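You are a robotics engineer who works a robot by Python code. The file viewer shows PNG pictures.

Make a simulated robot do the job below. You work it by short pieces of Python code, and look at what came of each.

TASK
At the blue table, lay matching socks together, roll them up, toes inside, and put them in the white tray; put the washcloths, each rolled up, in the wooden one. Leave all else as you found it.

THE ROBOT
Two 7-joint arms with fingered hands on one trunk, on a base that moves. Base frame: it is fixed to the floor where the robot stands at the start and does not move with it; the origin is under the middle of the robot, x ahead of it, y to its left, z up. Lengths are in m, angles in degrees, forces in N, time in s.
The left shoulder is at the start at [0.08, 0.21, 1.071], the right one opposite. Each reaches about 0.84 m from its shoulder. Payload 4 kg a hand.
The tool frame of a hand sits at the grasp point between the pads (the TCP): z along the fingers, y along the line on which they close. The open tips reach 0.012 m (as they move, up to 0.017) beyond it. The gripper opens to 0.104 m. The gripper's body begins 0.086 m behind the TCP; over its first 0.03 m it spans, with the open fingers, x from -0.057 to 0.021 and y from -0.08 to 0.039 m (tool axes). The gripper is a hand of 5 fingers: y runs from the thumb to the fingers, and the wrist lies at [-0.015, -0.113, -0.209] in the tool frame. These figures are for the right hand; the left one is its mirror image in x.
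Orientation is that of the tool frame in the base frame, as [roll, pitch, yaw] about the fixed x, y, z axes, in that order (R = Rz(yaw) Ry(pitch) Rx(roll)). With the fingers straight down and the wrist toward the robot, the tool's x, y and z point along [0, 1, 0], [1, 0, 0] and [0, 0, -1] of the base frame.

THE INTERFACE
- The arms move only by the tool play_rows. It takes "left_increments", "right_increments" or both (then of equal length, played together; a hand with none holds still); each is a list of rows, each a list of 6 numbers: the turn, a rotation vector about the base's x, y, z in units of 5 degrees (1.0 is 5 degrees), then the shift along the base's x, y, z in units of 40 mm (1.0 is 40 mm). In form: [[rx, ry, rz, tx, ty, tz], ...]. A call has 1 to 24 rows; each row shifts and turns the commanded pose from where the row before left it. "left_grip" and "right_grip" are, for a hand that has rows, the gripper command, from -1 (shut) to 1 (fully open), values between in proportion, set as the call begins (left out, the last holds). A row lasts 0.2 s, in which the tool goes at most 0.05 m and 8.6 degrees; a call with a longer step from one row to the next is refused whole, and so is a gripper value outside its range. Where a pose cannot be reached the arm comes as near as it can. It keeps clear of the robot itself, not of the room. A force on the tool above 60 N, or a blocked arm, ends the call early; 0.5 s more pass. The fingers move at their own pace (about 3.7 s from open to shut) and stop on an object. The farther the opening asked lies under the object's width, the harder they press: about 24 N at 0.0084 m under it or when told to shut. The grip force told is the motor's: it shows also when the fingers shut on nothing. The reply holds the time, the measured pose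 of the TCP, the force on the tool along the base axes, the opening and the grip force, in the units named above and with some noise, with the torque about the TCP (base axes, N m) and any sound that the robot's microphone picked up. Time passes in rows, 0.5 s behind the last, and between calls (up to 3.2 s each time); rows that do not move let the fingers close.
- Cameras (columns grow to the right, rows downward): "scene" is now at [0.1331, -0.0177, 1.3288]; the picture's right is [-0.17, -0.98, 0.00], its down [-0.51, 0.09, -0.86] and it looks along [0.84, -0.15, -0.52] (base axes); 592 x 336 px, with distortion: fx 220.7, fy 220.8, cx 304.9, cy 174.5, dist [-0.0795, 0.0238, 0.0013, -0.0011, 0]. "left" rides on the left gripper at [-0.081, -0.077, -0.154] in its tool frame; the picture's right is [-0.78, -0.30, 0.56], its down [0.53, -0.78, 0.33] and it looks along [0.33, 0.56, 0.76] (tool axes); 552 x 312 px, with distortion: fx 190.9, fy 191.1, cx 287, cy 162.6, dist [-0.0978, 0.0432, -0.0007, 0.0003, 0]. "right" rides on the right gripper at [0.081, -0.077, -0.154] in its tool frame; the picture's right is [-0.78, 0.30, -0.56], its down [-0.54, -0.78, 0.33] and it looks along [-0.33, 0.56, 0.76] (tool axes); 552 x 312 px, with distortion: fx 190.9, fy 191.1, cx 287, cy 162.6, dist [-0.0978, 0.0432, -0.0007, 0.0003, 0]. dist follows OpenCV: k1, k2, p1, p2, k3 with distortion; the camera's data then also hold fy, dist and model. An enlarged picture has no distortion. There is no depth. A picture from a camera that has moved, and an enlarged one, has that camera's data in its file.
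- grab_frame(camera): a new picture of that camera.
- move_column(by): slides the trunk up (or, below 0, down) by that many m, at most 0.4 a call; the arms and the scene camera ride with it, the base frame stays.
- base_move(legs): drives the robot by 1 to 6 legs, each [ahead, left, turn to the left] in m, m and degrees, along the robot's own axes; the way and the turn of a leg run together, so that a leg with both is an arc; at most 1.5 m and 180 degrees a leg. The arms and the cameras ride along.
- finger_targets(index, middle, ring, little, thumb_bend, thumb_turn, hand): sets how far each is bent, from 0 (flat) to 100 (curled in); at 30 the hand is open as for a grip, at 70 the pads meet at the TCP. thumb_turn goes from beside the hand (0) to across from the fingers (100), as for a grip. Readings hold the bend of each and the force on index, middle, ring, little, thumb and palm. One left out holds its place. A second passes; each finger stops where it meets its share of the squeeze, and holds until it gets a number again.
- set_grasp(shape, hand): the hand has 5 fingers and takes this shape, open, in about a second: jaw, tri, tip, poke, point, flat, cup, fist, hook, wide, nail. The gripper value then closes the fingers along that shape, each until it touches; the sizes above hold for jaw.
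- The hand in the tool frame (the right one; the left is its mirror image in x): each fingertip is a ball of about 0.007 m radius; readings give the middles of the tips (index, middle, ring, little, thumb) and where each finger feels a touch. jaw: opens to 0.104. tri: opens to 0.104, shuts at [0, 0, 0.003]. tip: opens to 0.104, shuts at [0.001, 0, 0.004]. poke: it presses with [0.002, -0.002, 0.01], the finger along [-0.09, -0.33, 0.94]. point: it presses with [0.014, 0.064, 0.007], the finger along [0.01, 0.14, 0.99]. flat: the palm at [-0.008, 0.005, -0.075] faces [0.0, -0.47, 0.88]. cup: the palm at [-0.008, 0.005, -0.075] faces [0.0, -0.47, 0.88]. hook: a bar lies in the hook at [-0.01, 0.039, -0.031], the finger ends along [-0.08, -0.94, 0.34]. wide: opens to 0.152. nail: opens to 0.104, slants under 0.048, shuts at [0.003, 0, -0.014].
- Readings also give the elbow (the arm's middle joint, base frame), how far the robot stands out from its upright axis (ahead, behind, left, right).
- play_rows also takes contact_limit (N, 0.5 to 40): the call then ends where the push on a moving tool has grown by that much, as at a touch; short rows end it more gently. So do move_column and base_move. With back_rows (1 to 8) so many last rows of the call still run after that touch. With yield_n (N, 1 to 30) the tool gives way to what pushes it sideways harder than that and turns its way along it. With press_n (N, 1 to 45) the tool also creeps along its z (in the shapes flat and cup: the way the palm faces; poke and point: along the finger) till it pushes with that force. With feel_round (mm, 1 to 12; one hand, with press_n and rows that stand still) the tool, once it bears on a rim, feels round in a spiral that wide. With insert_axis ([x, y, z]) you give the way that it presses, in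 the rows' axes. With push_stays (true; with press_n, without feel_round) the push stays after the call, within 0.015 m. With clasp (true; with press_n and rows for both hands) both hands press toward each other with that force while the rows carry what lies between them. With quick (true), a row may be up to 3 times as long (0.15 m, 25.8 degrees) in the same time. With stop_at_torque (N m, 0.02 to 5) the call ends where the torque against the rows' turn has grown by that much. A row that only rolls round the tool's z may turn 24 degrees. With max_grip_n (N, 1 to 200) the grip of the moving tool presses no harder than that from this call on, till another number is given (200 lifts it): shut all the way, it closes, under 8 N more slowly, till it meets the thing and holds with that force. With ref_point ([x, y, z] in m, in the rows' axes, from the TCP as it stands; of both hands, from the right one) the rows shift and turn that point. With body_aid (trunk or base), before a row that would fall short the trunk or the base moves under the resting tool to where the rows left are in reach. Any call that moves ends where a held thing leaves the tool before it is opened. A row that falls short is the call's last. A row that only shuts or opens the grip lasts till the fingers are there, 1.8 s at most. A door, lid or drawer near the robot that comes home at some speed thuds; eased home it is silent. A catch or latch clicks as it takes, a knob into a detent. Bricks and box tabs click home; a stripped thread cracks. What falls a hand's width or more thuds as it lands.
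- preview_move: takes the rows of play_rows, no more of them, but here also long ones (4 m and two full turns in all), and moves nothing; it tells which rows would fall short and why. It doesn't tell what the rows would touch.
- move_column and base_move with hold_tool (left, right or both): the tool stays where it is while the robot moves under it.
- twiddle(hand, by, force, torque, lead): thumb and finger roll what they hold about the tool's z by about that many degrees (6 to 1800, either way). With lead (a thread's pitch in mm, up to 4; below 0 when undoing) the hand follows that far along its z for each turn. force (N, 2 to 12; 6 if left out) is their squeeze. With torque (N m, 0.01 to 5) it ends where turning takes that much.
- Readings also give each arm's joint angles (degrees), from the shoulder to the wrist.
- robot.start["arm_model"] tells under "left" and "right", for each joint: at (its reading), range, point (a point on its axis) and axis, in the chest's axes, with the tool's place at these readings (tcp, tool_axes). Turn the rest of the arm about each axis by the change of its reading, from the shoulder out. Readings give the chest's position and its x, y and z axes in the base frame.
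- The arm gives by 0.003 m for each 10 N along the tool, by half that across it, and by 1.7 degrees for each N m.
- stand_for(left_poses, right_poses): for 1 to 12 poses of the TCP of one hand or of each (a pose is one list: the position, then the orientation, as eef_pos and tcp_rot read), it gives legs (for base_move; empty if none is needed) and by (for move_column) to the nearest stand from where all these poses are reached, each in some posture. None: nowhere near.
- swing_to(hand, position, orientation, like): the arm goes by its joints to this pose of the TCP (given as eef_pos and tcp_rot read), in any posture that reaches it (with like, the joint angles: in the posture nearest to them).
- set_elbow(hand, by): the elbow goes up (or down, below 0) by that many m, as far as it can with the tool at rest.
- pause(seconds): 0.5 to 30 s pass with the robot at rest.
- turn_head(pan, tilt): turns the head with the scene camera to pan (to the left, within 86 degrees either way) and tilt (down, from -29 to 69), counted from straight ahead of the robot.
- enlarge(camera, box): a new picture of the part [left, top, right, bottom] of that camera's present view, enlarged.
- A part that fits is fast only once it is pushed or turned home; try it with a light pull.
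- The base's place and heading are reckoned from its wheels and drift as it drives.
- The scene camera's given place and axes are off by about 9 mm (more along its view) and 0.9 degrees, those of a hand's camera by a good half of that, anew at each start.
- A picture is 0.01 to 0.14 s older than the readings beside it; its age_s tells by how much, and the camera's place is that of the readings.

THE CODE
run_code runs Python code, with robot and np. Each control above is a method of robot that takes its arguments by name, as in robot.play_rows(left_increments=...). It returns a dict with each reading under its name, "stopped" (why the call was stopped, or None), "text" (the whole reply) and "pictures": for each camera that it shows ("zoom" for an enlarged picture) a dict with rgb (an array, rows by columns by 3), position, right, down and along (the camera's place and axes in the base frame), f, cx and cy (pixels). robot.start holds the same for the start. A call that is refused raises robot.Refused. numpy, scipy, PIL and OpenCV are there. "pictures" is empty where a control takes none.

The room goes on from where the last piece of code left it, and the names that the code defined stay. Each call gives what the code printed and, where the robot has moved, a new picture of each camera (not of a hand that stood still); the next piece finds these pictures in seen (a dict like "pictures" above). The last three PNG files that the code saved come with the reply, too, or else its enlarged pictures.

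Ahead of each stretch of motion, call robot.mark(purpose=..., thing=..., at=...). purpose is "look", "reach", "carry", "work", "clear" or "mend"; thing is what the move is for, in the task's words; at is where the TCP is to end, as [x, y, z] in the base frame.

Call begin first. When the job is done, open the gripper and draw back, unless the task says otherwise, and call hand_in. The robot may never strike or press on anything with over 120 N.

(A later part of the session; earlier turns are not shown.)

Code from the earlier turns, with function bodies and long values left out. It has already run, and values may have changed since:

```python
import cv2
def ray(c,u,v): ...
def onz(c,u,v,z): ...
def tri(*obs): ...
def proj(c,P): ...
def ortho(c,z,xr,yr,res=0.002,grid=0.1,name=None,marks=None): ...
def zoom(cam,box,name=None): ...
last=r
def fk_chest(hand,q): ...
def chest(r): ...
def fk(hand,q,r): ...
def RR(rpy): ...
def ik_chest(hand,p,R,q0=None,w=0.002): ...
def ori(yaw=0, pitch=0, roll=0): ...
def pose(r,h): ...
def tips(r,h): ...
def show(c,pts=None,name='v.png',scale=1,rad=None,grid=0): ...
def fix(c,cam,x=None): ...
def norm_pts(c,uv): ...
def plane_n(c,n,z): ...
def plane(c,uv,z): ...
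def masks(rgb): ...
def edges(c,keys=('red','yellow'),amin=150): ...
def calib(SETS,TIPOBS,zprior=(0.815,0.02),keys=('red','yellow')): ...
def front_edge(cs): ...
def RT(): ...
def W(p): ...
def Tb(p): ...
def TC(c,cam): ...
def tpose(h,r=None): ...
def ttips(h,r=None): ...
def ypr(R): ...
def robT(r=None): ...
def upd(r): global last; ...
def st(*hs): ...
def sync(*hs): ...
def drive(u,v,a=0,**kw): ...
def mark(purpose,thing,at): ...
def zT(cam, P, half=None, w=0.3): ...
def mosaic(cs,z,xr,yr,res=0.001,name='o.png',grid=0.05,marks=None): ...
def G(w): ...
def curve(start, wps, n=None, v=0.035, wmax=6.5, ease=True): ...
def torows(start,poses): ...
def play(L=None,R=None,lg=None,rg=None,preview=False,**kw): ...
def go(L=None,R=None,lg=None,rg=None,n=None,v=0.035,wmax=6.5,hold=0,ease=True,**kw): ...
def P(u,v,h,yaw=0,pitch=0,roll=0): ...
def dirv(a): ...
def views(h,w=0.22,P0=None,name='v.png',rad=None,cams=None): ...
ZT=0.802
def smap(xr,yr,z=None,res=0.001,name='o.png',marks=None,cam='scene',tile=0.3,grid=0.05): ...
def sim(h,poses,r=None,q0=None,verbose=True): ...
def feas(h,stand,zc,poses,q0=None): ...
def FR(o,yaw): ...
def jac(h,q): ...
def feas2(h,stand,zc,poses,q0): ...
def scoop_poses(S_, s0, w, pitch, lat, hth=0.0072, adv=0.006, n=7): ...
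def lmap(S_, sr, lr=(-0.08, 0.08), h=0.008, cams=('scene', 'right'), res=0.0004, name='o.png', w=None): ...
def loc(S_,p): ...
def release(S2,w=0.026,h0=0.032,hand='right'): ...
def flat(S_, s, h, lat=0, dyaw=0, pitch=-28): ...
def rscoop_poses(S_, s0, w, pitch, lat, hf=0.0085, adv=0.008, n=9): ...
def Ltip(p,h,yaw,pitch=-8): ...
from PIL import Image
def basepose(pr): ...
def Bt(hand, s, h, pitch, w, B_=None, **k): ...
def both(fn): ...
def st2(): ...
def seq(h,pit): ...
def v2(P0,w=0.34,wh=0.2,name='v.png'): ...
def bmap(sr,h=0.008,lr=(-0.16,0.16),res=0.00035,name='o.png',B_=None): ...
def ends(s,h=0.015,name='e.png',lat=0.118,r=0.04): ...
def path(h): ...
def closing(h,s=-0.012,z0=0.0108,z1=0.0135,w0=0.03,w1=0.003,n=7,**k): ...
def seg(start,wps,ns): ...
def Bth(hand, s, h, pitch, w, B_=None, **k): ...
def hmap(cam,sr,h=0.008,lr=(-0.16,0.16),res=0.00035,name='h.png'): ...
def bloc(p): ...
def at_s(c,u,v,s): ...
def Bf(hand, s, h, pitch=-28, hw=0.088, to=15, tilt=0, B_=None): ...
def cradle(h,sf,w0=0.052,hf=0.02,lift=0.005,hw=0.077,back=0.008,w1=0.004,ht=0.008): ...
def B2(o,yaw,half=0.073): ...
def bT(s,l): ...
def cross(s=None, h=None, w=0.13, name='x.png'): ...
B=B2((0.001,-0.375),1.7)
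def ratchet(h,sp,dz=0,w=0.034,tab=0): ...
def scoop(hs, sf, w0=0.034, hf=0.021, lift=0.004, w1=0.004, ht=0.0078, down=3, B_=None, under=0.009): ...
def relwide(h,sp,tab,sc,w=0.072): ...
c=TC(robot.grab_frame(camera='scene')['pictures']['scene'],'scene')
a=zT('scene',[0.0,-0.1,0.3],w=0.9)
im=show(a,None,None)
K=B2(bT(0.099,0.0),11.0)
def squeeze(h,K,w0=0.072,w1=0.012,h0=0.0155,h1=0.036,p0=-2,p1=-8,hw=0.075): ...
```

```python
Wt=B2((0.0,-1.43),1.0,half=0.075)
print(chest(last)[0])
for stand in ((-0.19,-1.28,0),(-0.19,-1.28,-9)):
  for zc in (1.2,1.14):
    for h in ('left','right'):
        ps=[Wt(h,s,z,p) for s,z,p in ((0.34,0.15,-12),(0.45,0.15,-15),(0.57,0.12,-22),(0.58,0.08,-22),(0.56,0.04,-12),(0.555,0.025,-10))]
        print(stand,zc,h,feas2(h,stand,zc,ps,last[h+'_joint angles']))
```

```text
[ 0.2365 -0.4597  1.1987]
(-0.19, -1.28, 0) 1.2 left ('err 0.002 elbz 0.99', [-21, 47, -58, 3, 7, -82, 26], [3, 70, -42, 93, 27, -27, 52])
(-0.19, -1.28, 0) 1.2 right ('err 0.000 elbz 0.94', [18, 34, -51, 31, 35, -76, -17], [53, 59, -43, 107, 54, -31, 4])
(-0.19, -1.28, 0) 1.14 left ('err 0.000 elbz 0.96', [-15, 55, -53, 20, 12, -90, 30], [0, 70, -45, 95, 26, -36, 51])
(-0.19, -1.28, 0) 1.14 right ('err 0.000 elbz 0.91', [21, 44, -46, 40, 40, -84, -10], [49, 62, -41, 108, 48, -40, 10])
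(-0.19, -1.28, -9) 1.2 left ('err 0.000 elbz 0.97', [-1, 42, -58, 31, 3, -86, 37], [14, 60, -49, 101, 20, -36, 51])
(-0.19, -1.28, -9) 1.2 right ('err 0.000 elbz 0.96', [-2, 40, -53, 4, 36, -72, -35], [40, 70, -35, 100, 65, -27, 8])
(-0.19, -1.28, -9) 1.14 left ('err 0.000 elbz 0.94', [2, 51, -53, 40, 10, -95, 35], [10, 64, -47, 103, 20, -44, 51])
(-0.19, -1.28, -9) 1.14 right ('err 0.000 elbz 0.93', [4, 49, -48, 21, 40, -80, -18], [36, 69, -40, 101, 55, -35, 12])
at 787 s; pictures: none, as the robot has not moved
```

```python
mark('carry','cream washcloth roll',np.array([0.56,-1.43,ZT+0.03]))
drive(-0.195,-1.28,-4.5);st2()
smap((0.0,0.72),(-1.70,-1.15),z=ZT+0.06,res=0.0007,tile=0.3)
```

```text
robot in T [-0.1752 -1.2719 -1.9   ] took 14.3
left p [ 0.3515 -1.2567  0.9357] ypr [-12.2 -11.7  -5. ] w 0.0076 gf 0.9 F [0.2, -2.7, -0.9] ff [0.1, 0.0, 0.0, 0.0, 0.1, 0.0] elb [ 0.07 -0.98  0.95] q [24, 37, -61, 106, 10, -78, 38] tipz [0.1311 0.1294 0.1309 0.1431 0.1261]
right p [ 0.3464 -1.407   0.937 ] ypr [  8.2 -11.8   5. ] w 0.0076 gf 0.8 F [-1.6, 1.5, 1.0] ff [0.1, 0.1, 0.0, 0.1, 0.0, 0.1] elb [-0.   -1.6   0.94] q [40, 32, -58, 110, 19, -76, 21] tipz [0.1327 0.1326 0.1321 0.1443 0.1276]
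at 793 s; pictures: scene, right, left, o.png
```

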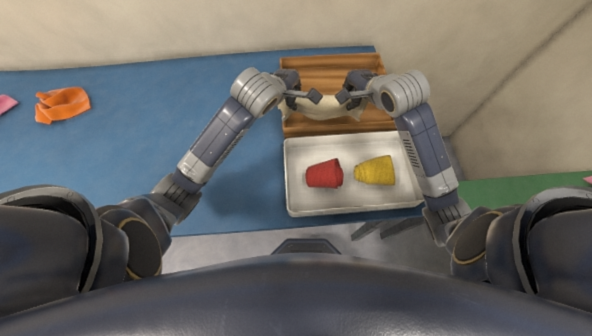

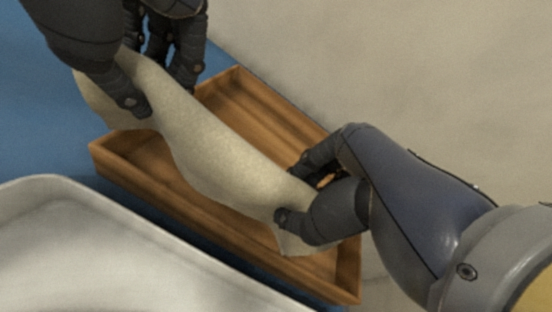

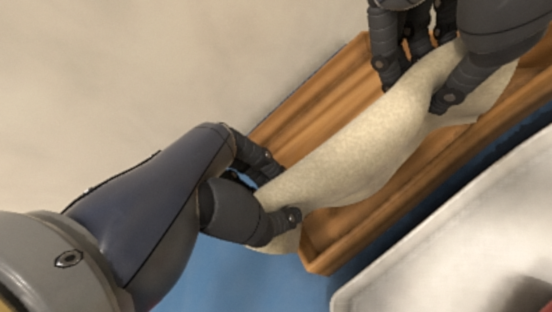

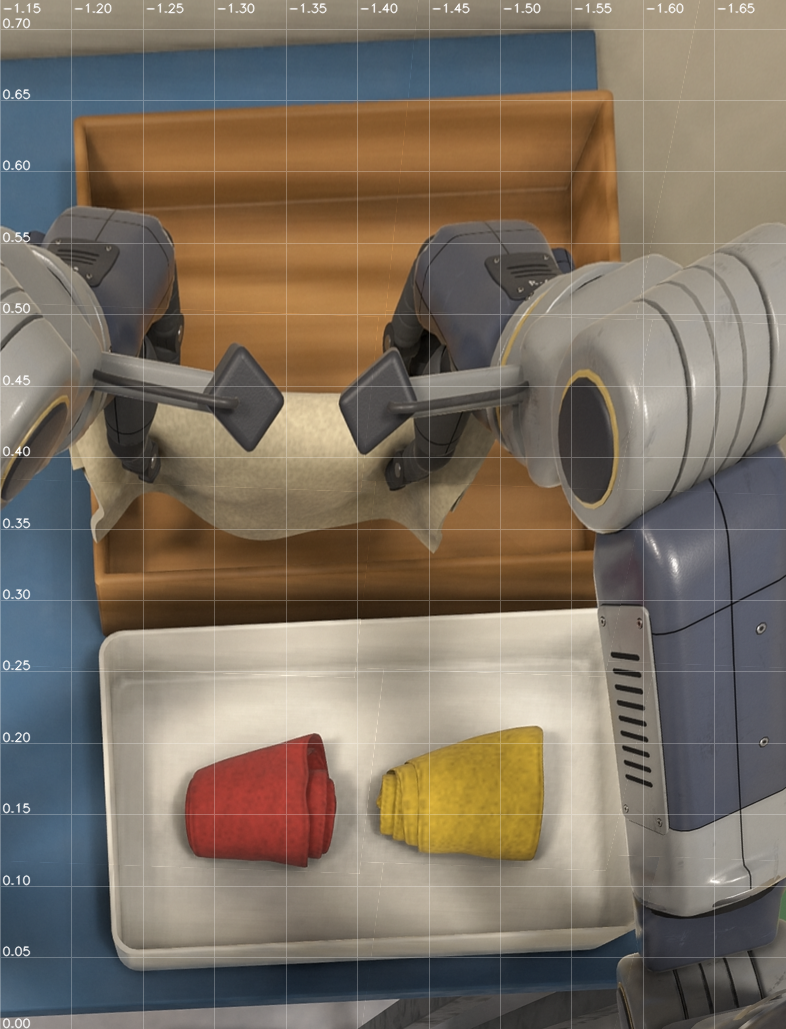

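```python
import inspect
st2()
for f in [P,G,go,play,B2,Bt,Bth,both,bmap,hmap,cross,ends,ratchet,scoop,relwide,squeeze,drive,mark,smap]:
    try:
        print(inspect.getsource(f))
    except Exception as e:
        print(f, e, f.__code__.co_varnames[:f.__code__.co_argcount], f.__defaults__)
```

```text
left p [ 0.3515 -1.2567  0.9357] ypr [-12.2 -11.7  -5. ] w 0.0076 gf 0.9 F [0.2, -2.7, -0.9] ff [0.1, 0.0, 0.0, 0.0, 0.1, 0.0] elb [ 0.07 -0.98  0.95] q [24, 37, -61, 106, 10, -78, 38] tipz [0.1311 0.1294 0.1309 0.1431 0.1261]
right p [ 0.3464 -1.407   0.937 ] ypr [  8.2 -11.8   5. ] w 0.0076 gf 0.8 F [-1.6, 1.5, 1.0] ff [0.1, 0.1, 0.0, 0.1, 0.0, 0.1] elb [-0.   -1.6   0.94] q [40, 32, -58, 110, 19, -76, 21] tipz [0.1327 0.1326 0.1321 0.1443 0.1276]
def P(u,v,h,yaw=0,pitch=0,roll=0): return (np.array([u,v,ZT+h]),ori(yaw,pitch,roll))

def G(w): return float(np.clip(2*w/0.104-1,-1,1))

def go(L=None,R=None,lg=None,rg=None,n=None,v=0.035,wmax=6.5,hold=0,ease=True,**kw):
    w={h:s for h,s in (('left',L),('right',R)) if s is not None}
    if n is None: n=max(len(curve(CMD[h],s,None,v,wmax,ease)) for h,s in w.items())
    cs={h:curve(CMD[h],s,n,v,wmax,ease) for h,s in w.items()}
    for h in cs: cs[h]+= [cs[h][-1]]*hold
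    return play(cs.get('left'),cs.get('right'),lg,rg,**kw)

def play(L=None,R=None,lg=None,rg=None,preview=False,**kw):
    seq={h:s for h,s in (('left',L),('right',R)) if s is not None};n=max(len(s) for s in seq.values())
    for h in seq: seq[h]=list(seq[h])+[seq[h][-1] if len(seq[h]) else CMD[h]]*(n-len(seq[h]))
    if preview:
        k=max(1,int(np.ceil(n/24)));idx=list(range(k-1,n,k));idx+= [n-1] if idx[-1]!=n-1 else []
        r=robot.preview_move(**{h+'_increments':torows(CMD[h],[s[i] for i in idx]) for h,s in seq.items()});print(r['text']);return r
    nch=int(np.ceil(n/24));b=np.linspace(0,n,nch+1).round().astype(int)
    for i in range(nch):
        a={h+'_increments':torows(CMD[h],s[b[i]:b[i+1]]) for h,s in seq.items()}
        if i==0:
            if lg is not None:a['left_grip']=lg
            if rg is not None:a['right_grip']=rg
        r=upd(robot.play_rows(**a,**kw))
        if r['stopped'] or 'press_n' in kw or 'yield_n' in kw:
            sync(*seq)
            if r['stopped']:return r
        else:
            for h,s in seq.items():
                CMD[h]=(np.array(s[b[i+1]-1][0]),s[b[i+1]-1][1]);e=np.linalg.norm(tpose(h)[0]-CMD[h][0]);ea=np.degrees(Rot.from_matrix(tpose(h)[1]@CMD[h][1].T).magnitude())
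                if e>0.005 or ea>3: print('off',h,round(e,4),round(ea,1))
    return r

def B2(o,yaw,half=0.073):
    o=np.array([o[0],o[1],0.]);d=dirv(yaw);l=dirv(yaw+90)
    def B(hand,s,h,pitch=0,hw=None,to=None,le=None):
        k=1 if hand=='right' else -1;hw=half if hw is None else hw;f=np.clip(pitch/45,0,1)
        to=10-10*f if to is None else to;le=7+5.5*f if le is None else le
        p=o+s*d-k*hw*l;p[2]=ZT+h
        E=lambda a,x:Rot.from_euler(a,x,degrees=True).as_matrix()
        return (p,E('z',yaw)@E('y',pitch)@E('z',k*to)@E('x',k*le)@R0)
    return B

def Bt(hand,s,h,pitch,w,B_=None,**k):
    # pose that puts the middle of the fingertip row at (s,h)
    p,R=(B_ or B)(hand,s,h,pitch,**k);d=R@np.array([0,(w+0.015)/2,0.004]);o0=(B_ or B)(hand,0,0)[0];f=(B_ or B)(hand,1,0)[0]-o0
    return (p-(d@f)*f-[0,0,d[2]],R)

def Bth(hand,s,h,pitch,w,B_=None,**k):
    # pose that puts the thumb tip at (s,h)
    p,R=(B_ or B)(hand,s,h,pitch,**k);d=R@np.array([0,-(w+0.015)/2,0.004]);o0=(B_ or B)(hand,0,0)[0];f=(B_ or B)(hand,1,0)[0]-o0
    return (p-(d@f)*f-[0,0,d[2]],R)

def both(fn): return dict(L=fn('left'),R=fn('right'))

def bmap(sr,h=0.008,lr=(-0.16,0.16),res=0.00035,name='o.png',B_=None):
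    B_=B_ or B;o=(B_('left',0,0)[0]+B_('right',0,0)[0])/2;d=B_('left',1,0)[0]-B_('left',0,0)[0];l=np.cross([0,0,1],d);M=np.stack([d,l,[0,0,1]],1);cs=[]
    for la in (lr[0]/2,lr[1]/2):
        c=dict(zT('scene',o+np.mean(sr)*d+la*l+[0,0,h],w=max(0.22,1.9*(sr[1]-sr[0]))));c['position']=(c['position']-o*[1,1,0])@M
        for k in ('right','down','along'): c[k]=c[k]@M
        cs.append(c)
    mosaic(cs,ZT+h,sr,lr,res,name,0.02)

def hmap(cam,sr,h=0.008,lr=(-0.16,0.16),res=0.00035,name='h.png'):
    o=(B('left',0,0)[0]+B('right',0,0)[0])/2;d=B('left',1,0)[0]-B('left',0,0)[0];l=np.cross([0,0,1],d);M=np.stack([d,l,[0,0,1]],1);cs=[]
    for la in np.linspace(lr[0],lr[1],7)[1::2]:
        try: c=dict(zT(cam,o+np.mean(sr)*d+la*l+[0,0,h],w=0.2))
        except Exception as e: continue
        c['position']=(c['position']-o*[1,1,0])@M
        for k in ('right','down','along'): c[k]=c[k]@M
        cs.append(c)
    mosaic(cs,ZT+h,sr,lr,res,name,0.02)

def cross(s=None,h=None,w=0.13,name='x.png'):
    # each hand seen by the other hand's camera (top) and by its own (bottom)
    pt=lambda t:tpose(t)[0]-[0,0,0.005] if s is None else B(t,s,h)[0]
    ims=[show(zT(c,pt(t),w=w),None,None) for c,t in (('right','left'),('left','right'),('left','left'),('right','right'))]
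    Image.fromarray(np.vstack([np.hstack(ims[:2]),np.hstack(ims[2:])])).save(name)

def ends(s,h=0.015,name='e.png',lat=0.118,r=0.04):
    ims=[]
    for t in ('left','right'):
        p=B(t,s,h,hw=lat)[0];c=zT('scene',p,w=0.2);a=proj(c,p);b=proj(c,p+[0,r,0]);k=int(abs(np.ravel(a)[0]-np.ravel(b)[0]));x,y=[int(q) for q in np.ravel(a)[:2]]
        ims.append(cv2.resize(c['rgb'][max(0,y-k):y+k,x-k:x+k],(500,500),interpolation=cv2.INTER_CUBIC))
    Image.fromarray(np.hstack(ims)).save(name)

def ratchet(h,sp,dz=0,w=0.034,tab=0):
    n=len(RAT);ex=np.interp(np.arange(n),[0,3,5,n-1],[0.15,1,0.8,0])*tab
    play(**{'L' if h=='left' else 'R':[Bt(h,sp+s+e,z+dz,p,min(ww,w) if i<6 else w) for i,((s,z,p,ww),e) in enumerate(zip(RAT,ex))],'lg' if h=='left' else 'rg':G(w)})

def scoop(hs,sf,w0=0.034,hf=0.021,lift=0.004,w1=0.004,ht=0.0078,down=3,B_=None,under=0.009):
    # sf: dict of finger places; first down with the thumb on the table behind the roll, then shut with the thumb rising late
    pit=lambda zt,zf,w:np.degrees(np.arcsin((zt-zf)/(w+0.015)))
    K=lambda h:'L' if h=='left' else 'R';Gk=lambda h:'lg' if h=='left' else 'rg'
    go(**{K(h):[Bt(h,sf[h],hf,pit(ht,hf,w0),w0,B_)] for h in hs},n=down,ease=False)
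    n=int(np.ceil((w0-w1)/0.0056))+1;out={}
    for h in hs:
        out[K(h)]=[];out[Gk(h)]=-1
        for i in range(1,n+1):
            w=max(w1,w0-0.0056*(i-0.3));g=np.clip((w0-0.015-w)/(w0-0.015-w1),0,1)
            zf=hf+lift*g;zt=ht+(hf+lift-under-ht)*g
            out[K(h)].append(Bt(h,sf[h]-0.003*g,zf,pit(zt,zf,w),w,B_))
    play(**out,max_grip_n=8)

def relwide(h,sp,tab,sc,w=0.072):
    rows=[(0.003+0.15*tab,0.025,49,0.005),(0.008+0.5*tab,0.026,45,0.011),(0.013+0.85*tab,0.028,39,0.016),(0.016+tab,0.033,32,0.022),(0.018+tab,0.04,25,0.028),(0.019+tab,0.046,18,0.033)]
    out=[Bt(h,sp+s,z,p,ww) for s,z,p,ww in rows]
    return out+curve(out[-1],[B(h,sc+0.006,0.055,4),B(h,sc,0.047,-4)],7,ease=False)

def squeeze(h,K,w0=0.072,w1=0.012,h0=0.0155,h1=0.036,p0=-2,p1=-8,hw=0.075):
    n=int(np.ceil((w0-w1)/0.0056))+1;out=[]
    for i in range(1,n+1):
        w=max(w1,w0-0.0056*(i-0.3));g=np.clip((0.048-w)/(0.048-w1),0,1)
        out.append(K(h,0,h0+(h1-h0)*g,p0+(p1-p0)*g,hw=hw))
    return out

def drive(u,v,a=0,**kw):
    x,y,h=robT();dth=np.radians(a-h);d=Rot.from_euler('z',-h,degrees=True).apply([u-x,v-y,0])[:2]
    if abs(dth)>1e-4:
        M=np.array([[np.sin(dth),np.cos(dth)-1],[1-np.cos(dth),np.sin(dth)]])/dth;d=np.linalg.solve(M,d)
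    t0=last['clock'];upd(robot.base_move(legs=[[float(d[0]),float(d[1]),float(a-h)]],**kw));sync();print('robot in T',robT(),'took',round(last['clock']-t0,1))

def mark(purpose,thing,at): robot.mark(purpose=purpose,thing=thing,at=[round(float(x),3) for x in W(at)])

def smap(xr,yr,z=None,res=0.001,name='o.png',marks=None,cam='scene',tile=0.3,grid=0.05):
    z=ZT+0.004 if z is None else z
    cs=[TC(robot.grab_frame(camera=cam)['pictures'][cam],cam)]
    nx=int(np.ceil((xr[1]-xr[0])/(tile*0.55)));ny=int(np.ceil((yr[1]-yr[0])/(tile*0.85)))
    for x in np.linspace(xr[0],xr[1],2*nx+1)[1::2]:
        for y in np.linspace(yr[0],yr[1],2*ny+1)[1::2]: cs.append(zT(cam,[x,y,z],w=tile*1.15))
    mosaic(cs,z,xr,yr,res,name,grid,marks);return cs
at 793 s; pictures: none, as the robot has not moved
```

```python
smap((0.2,0.76),(-1.68,-1.1),z=ZT+0.06,res=0.0008)
Wt=B2((0.484,-1.396),2.7,half=0.075)
print(robT())
for pit in (-10,-20,-30):
    print(pit)
    r=go(**both(lambda h:[Wt(h,0.05,0.14,pit),Wt(h,0.115,0.09,pit),Wt(h,0.1,0.03,pit)]),preview=True)
cross(w=0.25)
```

```text
[-0.1752 -1.2719 -1.9   ]
-10
every row is in reach
left fingertips at the last pose, as now bent (base frame): [[1.387, -1.278, 0.83], [1.387, -1.26, 0.828], [1.379, -1.243, 0.829], [1.379, -1.227, 0.841], [1.359, -1.274, 0.825]]
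right fingertips at the last pose, as now bent (base frame): [[1.412, -1.407, 0.829], [1.419, -1.424, 0.829], [1.419, -1.442, 0.829], [1.424, -1.457, 0.841], [1.389, -1.424, 0.826]]
-20
every row is in reach
left fingertips at the last pose, as now bent (base frame): [[1.387, -1.278, 0.831], [1.387, -1.26, 0.83], [1.379, -1.243, 0.831], [1.377, -1.227, 0.843], [1.36, -1.273, 0.822]]
right fingertips at the last pose, as now bent (base frame): [[1.412, -1.407, 0.831], [1.419, -1.423, 0.831], [1.419, -1.442, 0.83], [1.423, -1.458, 0.843], [1.39, -1.423, 0.823]]
-30
every row is in reach
left fingertips at the last pose, as now bent (base frame): [[1.387, -1.278, 0.833], [1.387, -1.26, 0.833], [1.379, -1.243, 0.832], [1.375, -1.228, 0.844], [1.362, -1.273, 0.82]]
right fingertips at the last pose, as now bent (base frame): [[1.413, -1.407, 0.833], [1.419, -1.423, 0.833], [1.419, -1.442, 0.832], [1.421, -1.458, 0.844], [1.392, -1.423, 0.82]]
at 793 s; pictures: scene, o.png, x.png
```

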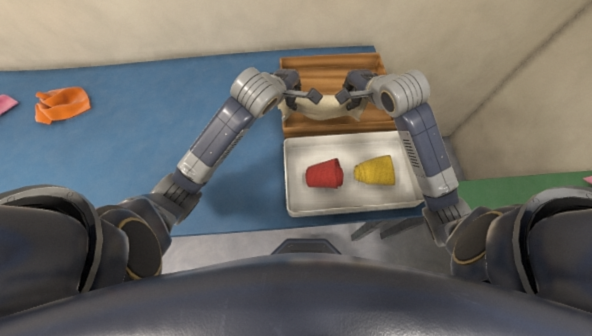

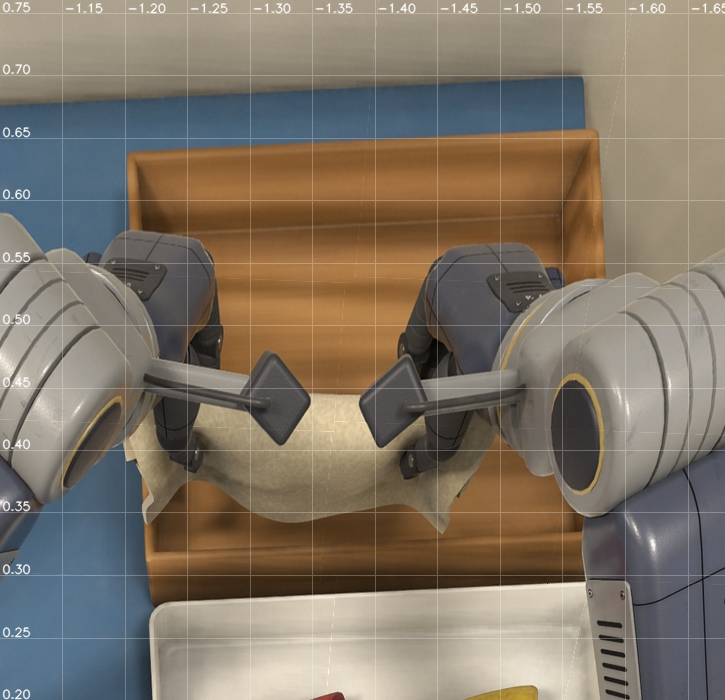

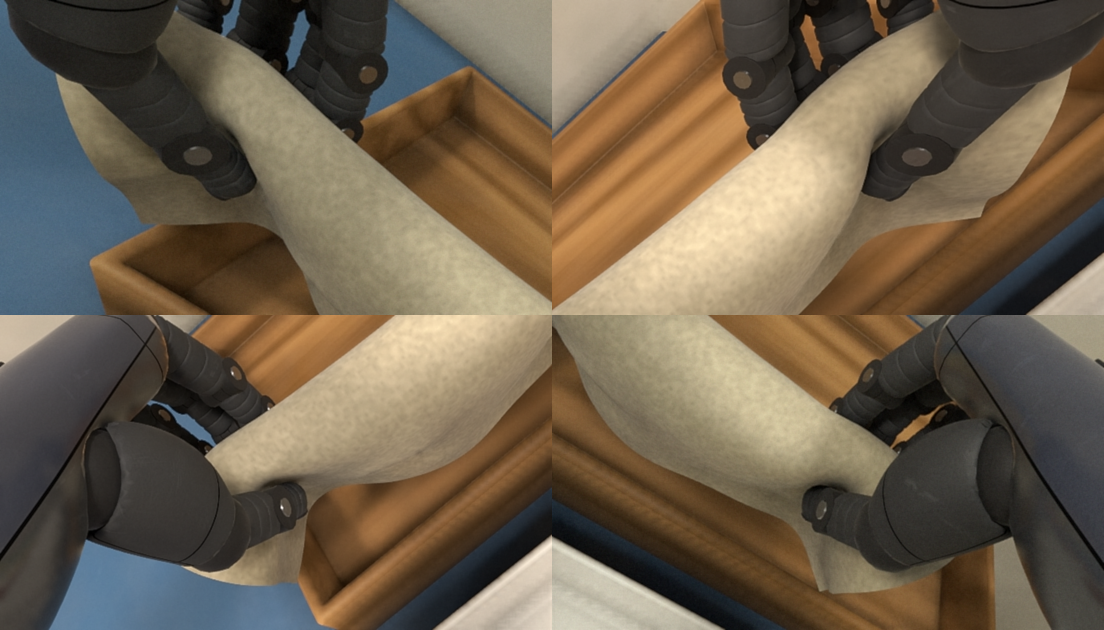

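```python
B=Wt
mark('carry','cream washcloth roll',Wt('right',0.094,0.032)[0])
r=go(**both(lambda h:[Wt(h,0.0,0.14,-15),Wt(h,0.09,0.125,-18),Wt(h,0.126,0.085,-20),Wt(h,0.124,0.06,-18),Wt(h,0.108,0.043,-12),Wt(h,0.095,0.034,-6)]),v=0.022)
st2();cross(w=0.2)
```

```text
left p [ 0.5752 -1.3177  0.8366] ypr [-7.2 -6.1 -6. ] w 0.0076 gf 0.8 F [0.3, -1.6, -0.2] ff [0.1, 0.0, 0.1, 0.0, 0.0, 0.0] elb [ 0.18 -1.13  1.07] q [-13, 68, -42, 14, 26, -37, 27] tipz [0.0325 0.0297 0.031  0.0429 0.0289]
right p [ 0.5821 -1.4675  0.836 ] ypr [12.9 -6.2  6.1] w 0.0076 gf 0.4 F [-1.9, 1.5, 0.1] ff [0.0, 0.0, 0.0, 0.0, 0.0, 0.0] elb [ 0.16 -1.55  1.06] q [9, 66, -41, 19, 58, -40, -21] tipz [0.0306 0.0302 0.0302 0.0421 0.0282]
at 799 s; pictures: scene, right, left, x.png
```

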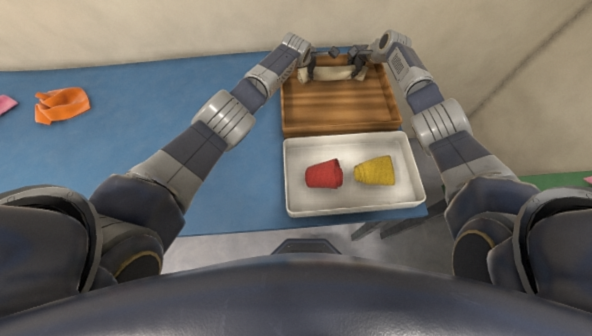

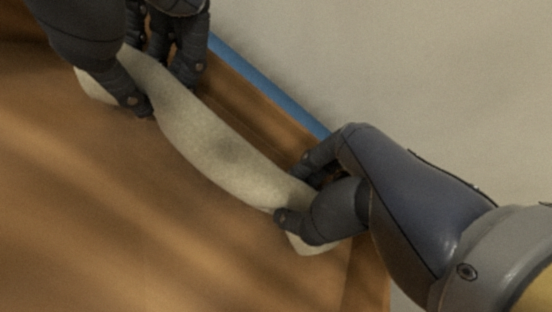

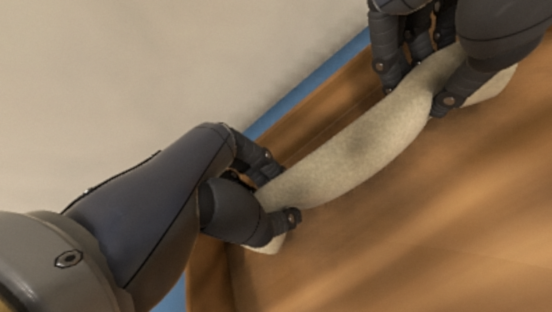

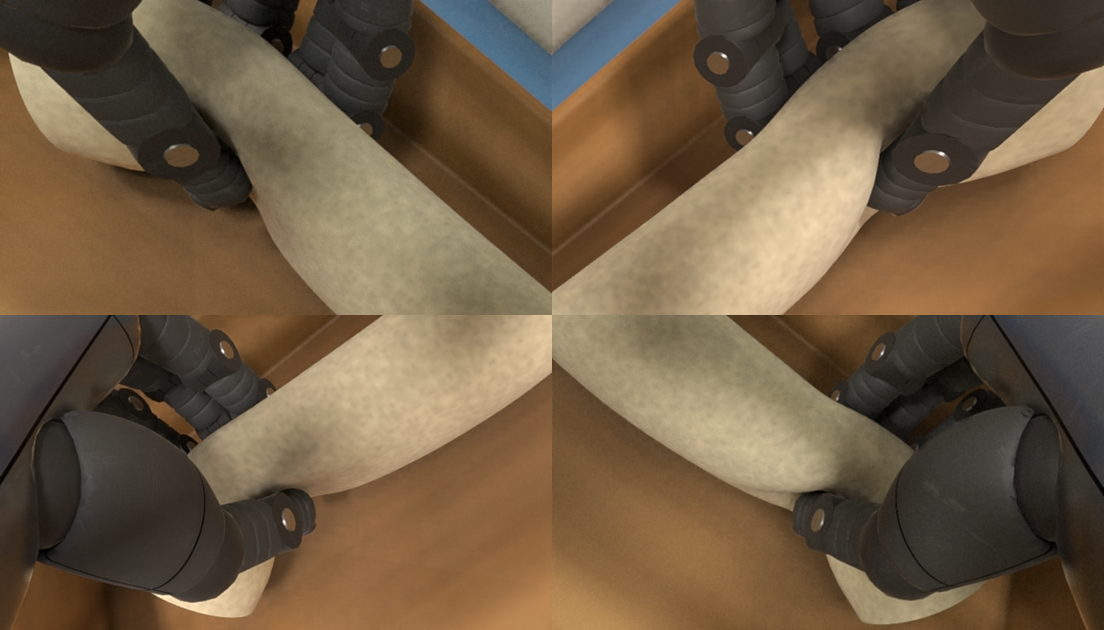

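```python
ends(0.09,0.02,lat=0.125,r=0.06)
bmap((0.0,0.16),0.015,(-0.19,0.19),res=0.0004)
ims=[show(zT(t,B(t,0.075,0.012,hw=0.115)[0],w=0.12),None,None) for t in ('left','right')]
Image.fromarray(np.hstack(ims)).save('x.png')
```

```text
at 799 s; pictures: e.png, o.png, x.png
```

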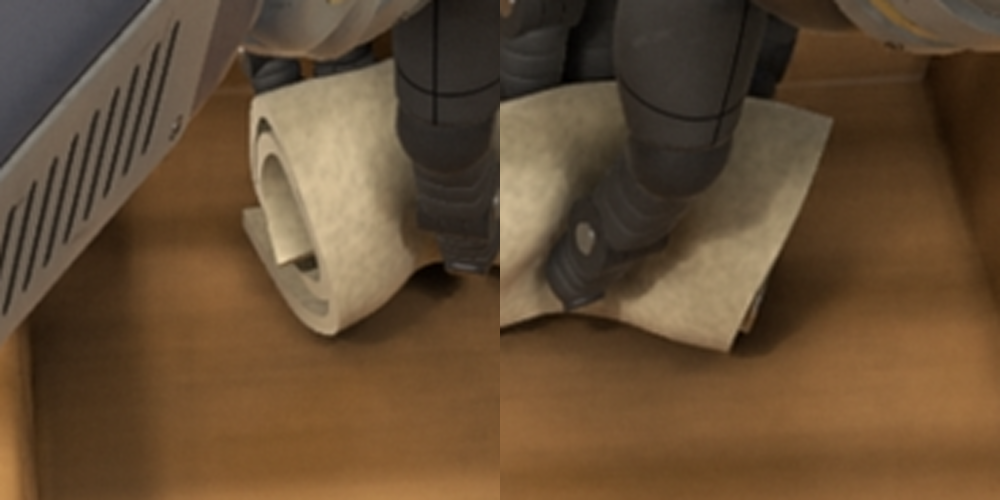

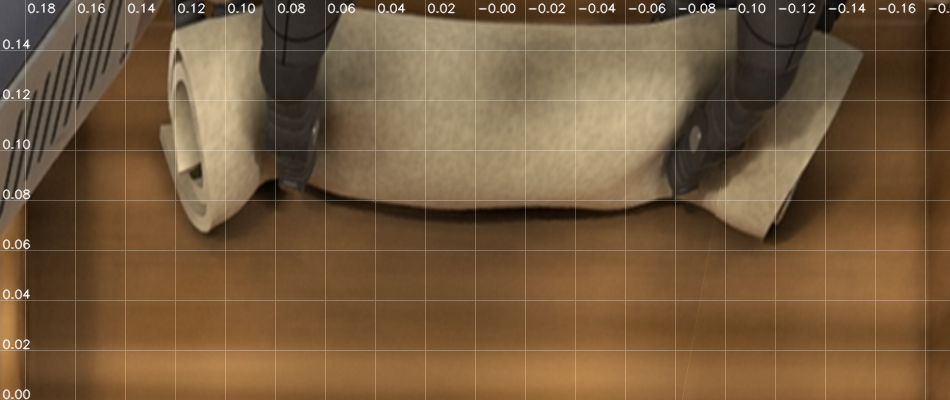

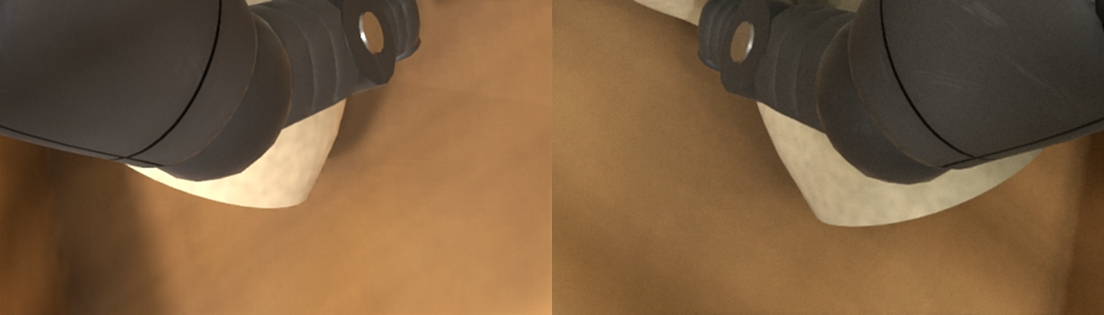

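```python
mark('clear','cream washcloth roll',Wt('right',0.07,0.14)[0])
def letgo(h,s,h0=0.034,p0=-6,h1=0.026):
    out=[B(h,s-0.0004*i,h0+(h1-h0)*min(1,(i+1)/5),p0+(-2-p0)*min(1,(i+1)/6)) for i in range(8)]
    return out+curve(out[-1],[B(h,s-0.004,0.06,-6),B(h,s-0.015,0.10,-10),B(h,s-0.05,0.14,-10)],8)
r=play(**both(lambda h:letgo(h,0.095)),lg=G(0.054),rg=G(0.054))
st2();ends(0.09,0.02,lat=0.125,r=0.06);bmap((0.0,0.17),0.02,(-0.19,0.19),res=0.0004);cross(0.09,0.02,w=0.2)
```

```text
left p [ 0.524  -1.3198  0.9429] ypr [ -7.5 -10.9  -5.1] w 0.0531 gf 0.0 F [-0.2, 0.7, -0.9] ff [0.0, 0.0, 0.0, 0.0, 0.0, 0.1] elb [ 0.17 -1.06  1.05] q [0, 62, -48, 56, 18, -61, 40] tipz [0.1436 0.1425 0.1451 0.1556 0.1318]
right p [ 0.5324 -1.4687  0.9425] ypr [13.1 -9.8  5.5] w 0.0533 gf 0.0 F [0.2, -0.8, -0.5] ff [0.0, 0.0, 0.1, 0.0, 0.1, 0.1] elb [ 0.12 -1.62  1.04] q [25, 61, -48, 58, 47, -57, 1] tipz [0.1431 0.141  0.1441 0.1545 0.1315]
at 803 s; pictures: scene, right, left, e.png, o.png, x.png
```

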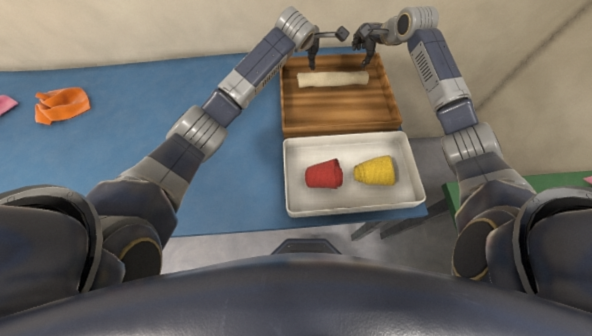

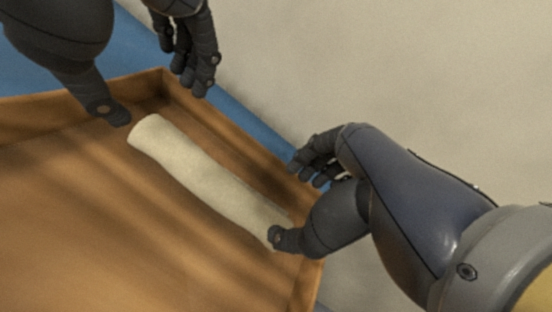

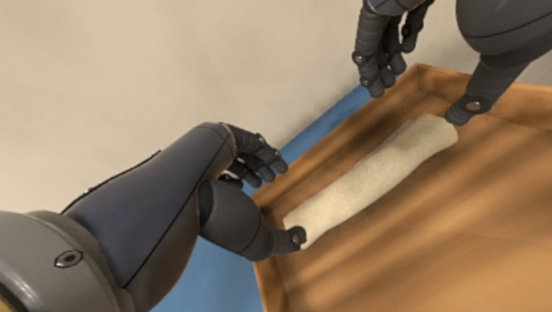

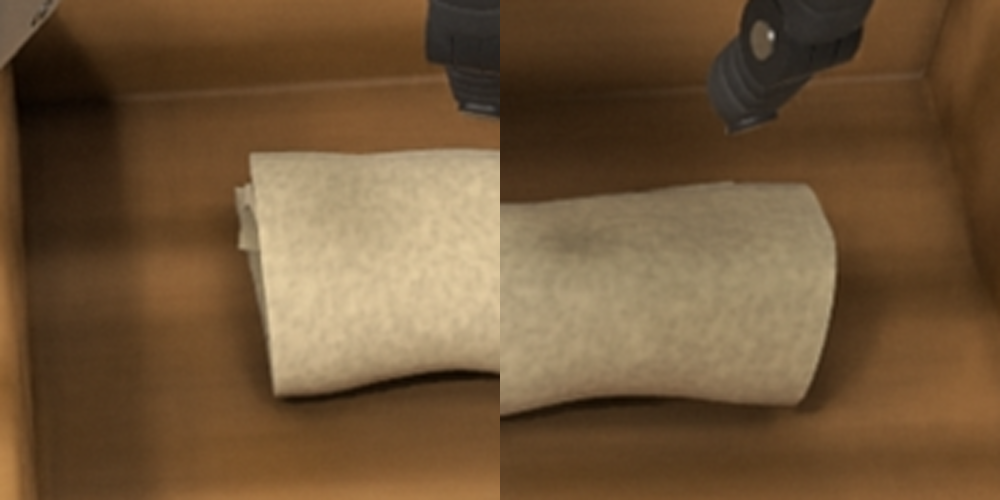

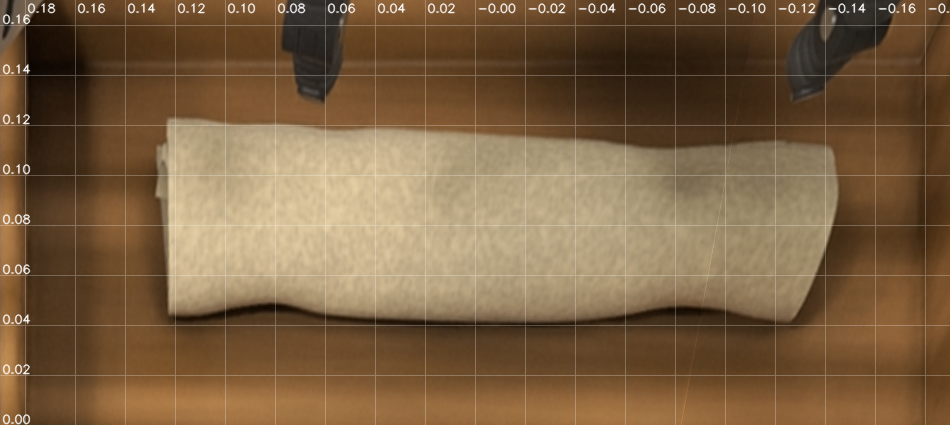

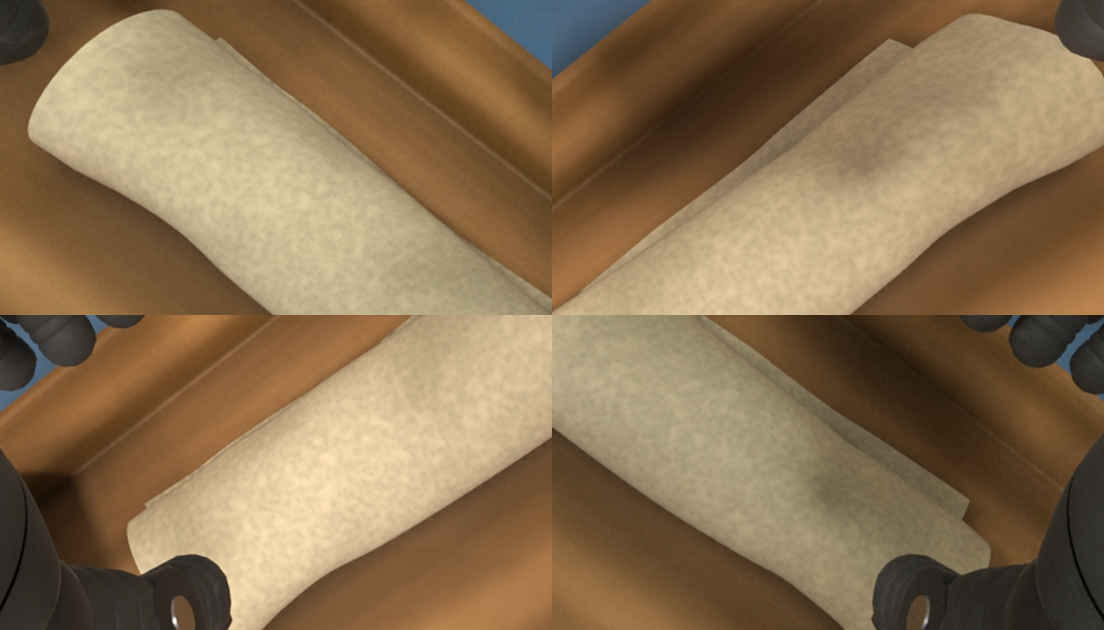

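```python
c=zT('scene',[0.5,-0.4,ZT+0.02],w=0.3)
Image.fromarray(c['rgb']).save('e.png')
smap((-0.05,0.8),(-1.25,-0.1),res=0.0012,tile=0.5)
print(last['chest'] if 'chest' in last else [k for k in last.keys()])
```

```text
['stopped', 'text', 'clock', 'left_eef_pos', 'left_tcp_rot', 'left_wrist_force', 'left_moment', 'left_gripper_width', 'left_grip_force', 'left_shape', 'left_bend', 'left_finger forces', 'left_fingertips', 'left_joint angles', 'left_elbow', 'right_eef_pos', 'right_tcp_rot', 'right_wrist_force', 'right_moment', 'right_gripper_width', 'right_grip_force', 'right_shape', 'right_bend', 'right_finger forces', 'right_fingertips', 'right_joint angles', 'right_elbow', "left joints allow a turn about the tool's z of", "right joints allow a turn about the tool's z of", 'trunk travel left (down, up)', 'robot x, y, heading', 'stands out', 'chest position', 'chest axes', 'head pan, tilt', 'pictures']
at 803 s; pictures: e.png, o.png
```

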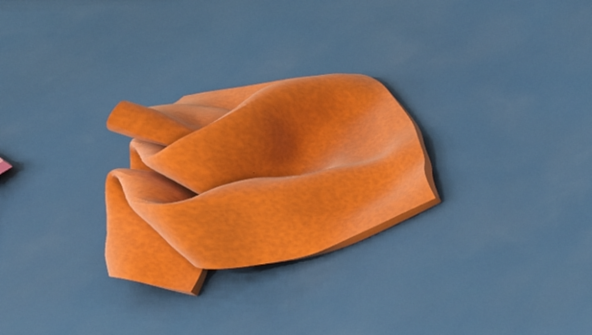

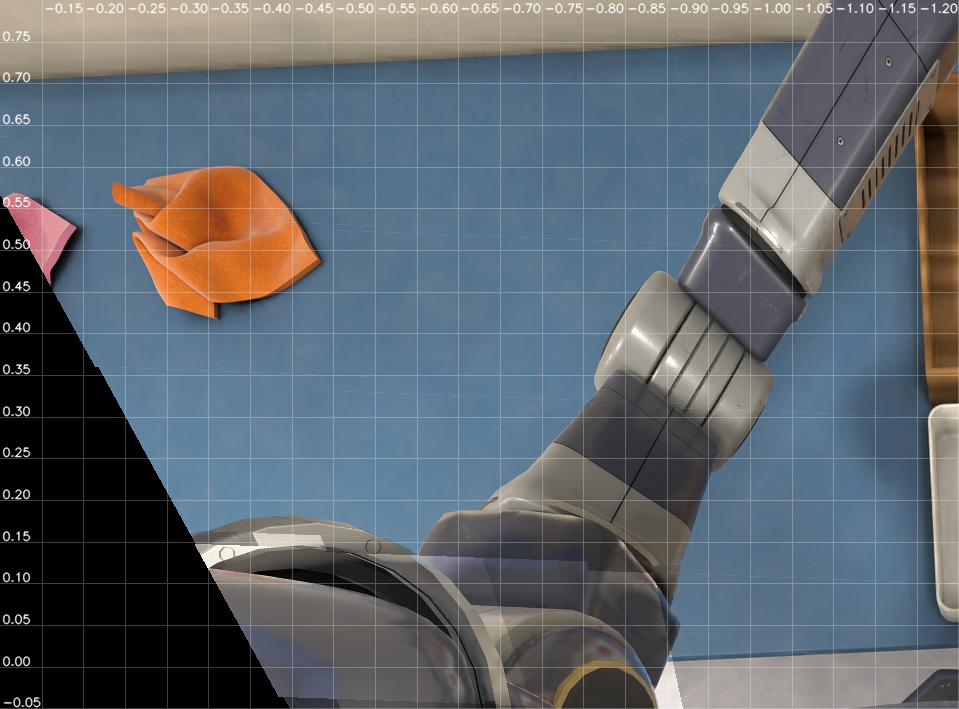

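```python
mark('clear','cream washcloth roll',[0.29,-1.50,ZT+0.19])
go(L=[P(0.31,-1.06,0.19,-15,0,0)],R=[P(0.29,-1.50,0.19,12,0,0)],lg=G(0.04),rg=G(0.04),v=0.04)
mark('reach','orange washcloth',[0.26,-0.63,ZT+0.19])
drive(-0.22,-0.42,2.5)
st2()
smap((-0.08,0.8),(-0.95,0.1),res=0.0012,tile=0.5)
c=zT('scene',[0.5,-0.37,ZT+0.02],w=0.3)
Image.fromarray(cv2.resize(c['rgb'],None,fx=2,fy=2,interpolation=cv2.INTER_CUBIC)).save('e.png')
```

```text
robot in T [-0.2104 -0.4182  1.7   ] took 4.7
left p [ 0.2595 -0.1733  0.9936] ypr [-11.2  -1.1   0.1] w 0.0405 gf 0.1 F [1.2, -0.5, 0.5] ff [0.0, 0.0, 0.1, 0.0, 0.0, 0.1] elb [-0.03 -0.04  0.97] q [50, 44, -48, 115, 40, -99, 10] tipz [0.1885 0.1882 0.1919 0.2037 0.1874]
right p [ 0.2707 -0.6143  0.9925] ypr [15.8 -0.2  0. ] w 0.0407 gf 0.0 F [-0.8, 0.0, 2.0] ff [0.1, 0.0, 0.1, 0.1, 0.0, 0.1] elb [ 0.   -0.81  0.99] q [53, 49, -56, 115, 44, -96, 16] tipz [0.1871 0.1862 0.1901 0.2032 0.1878]
at 811 s; pictures: scene, right, left, o.png, e.png
```

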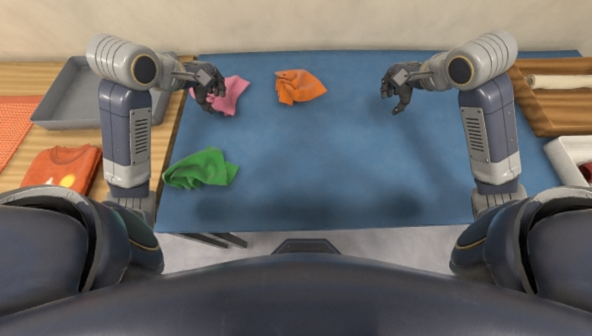

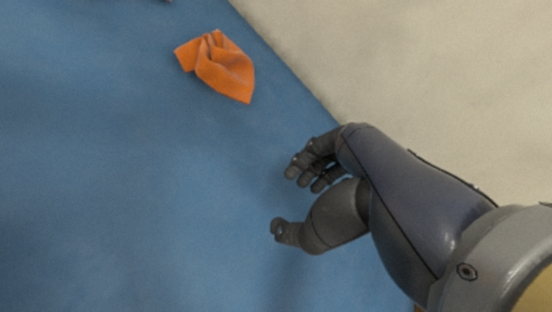

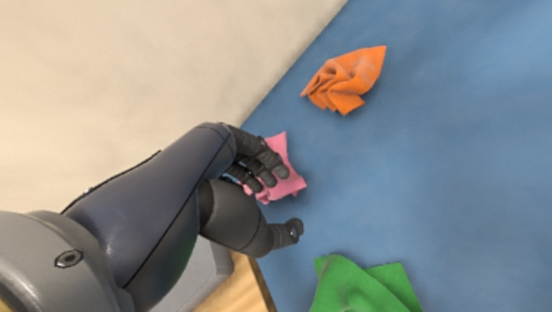

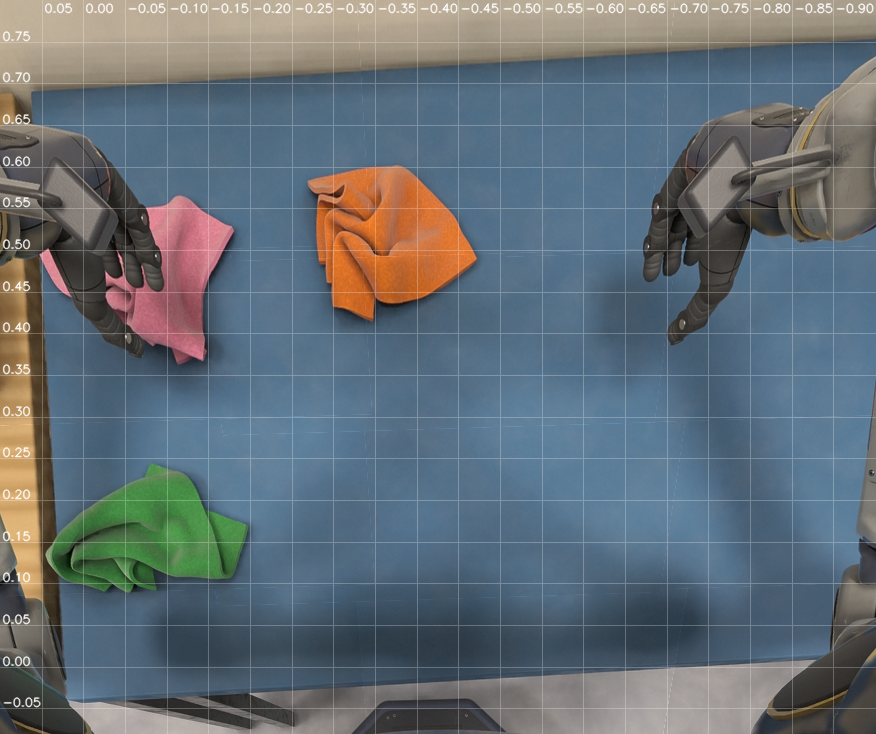

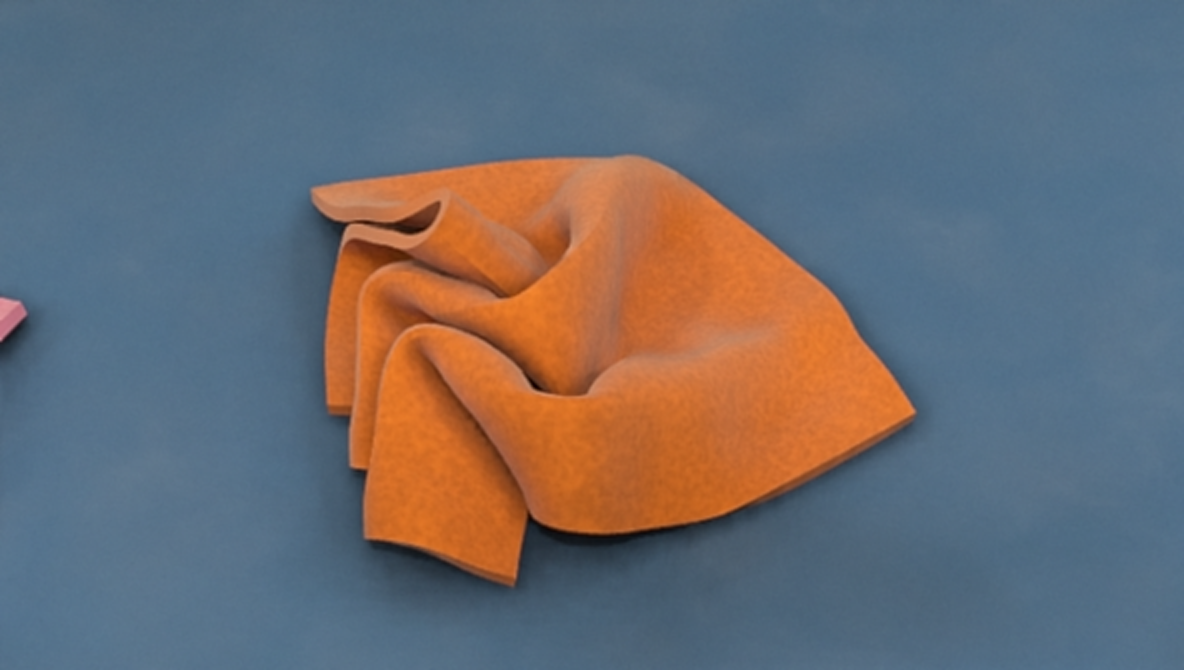

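```python
oS=zT('scene',[0.5,-0.36,ZT+0.02],w=0.3);oL=zT('left',[0.5,-0.36,ZT+0.02],w=0.33);oR=zT('right',[0.5,-0.36,ZT+0.02],w=0.33)
up=lambda c,k=2:cv2.resize(c['rgb'],None,fx=k,fy=k,interpolation=cv2.INTER_CUBIC)
Image.fromarray(up(oL)).save('l.png');Image.fromarray(up(oR)).save('r.png')
r=robot.enlarge(camera='scene',box=[505,66,565,100]);Image.fromarray(up(r['pictures']['zoom'])).save('e.png')
```

```text
at 811 s; pictures: l.png, r.png, e.png
```

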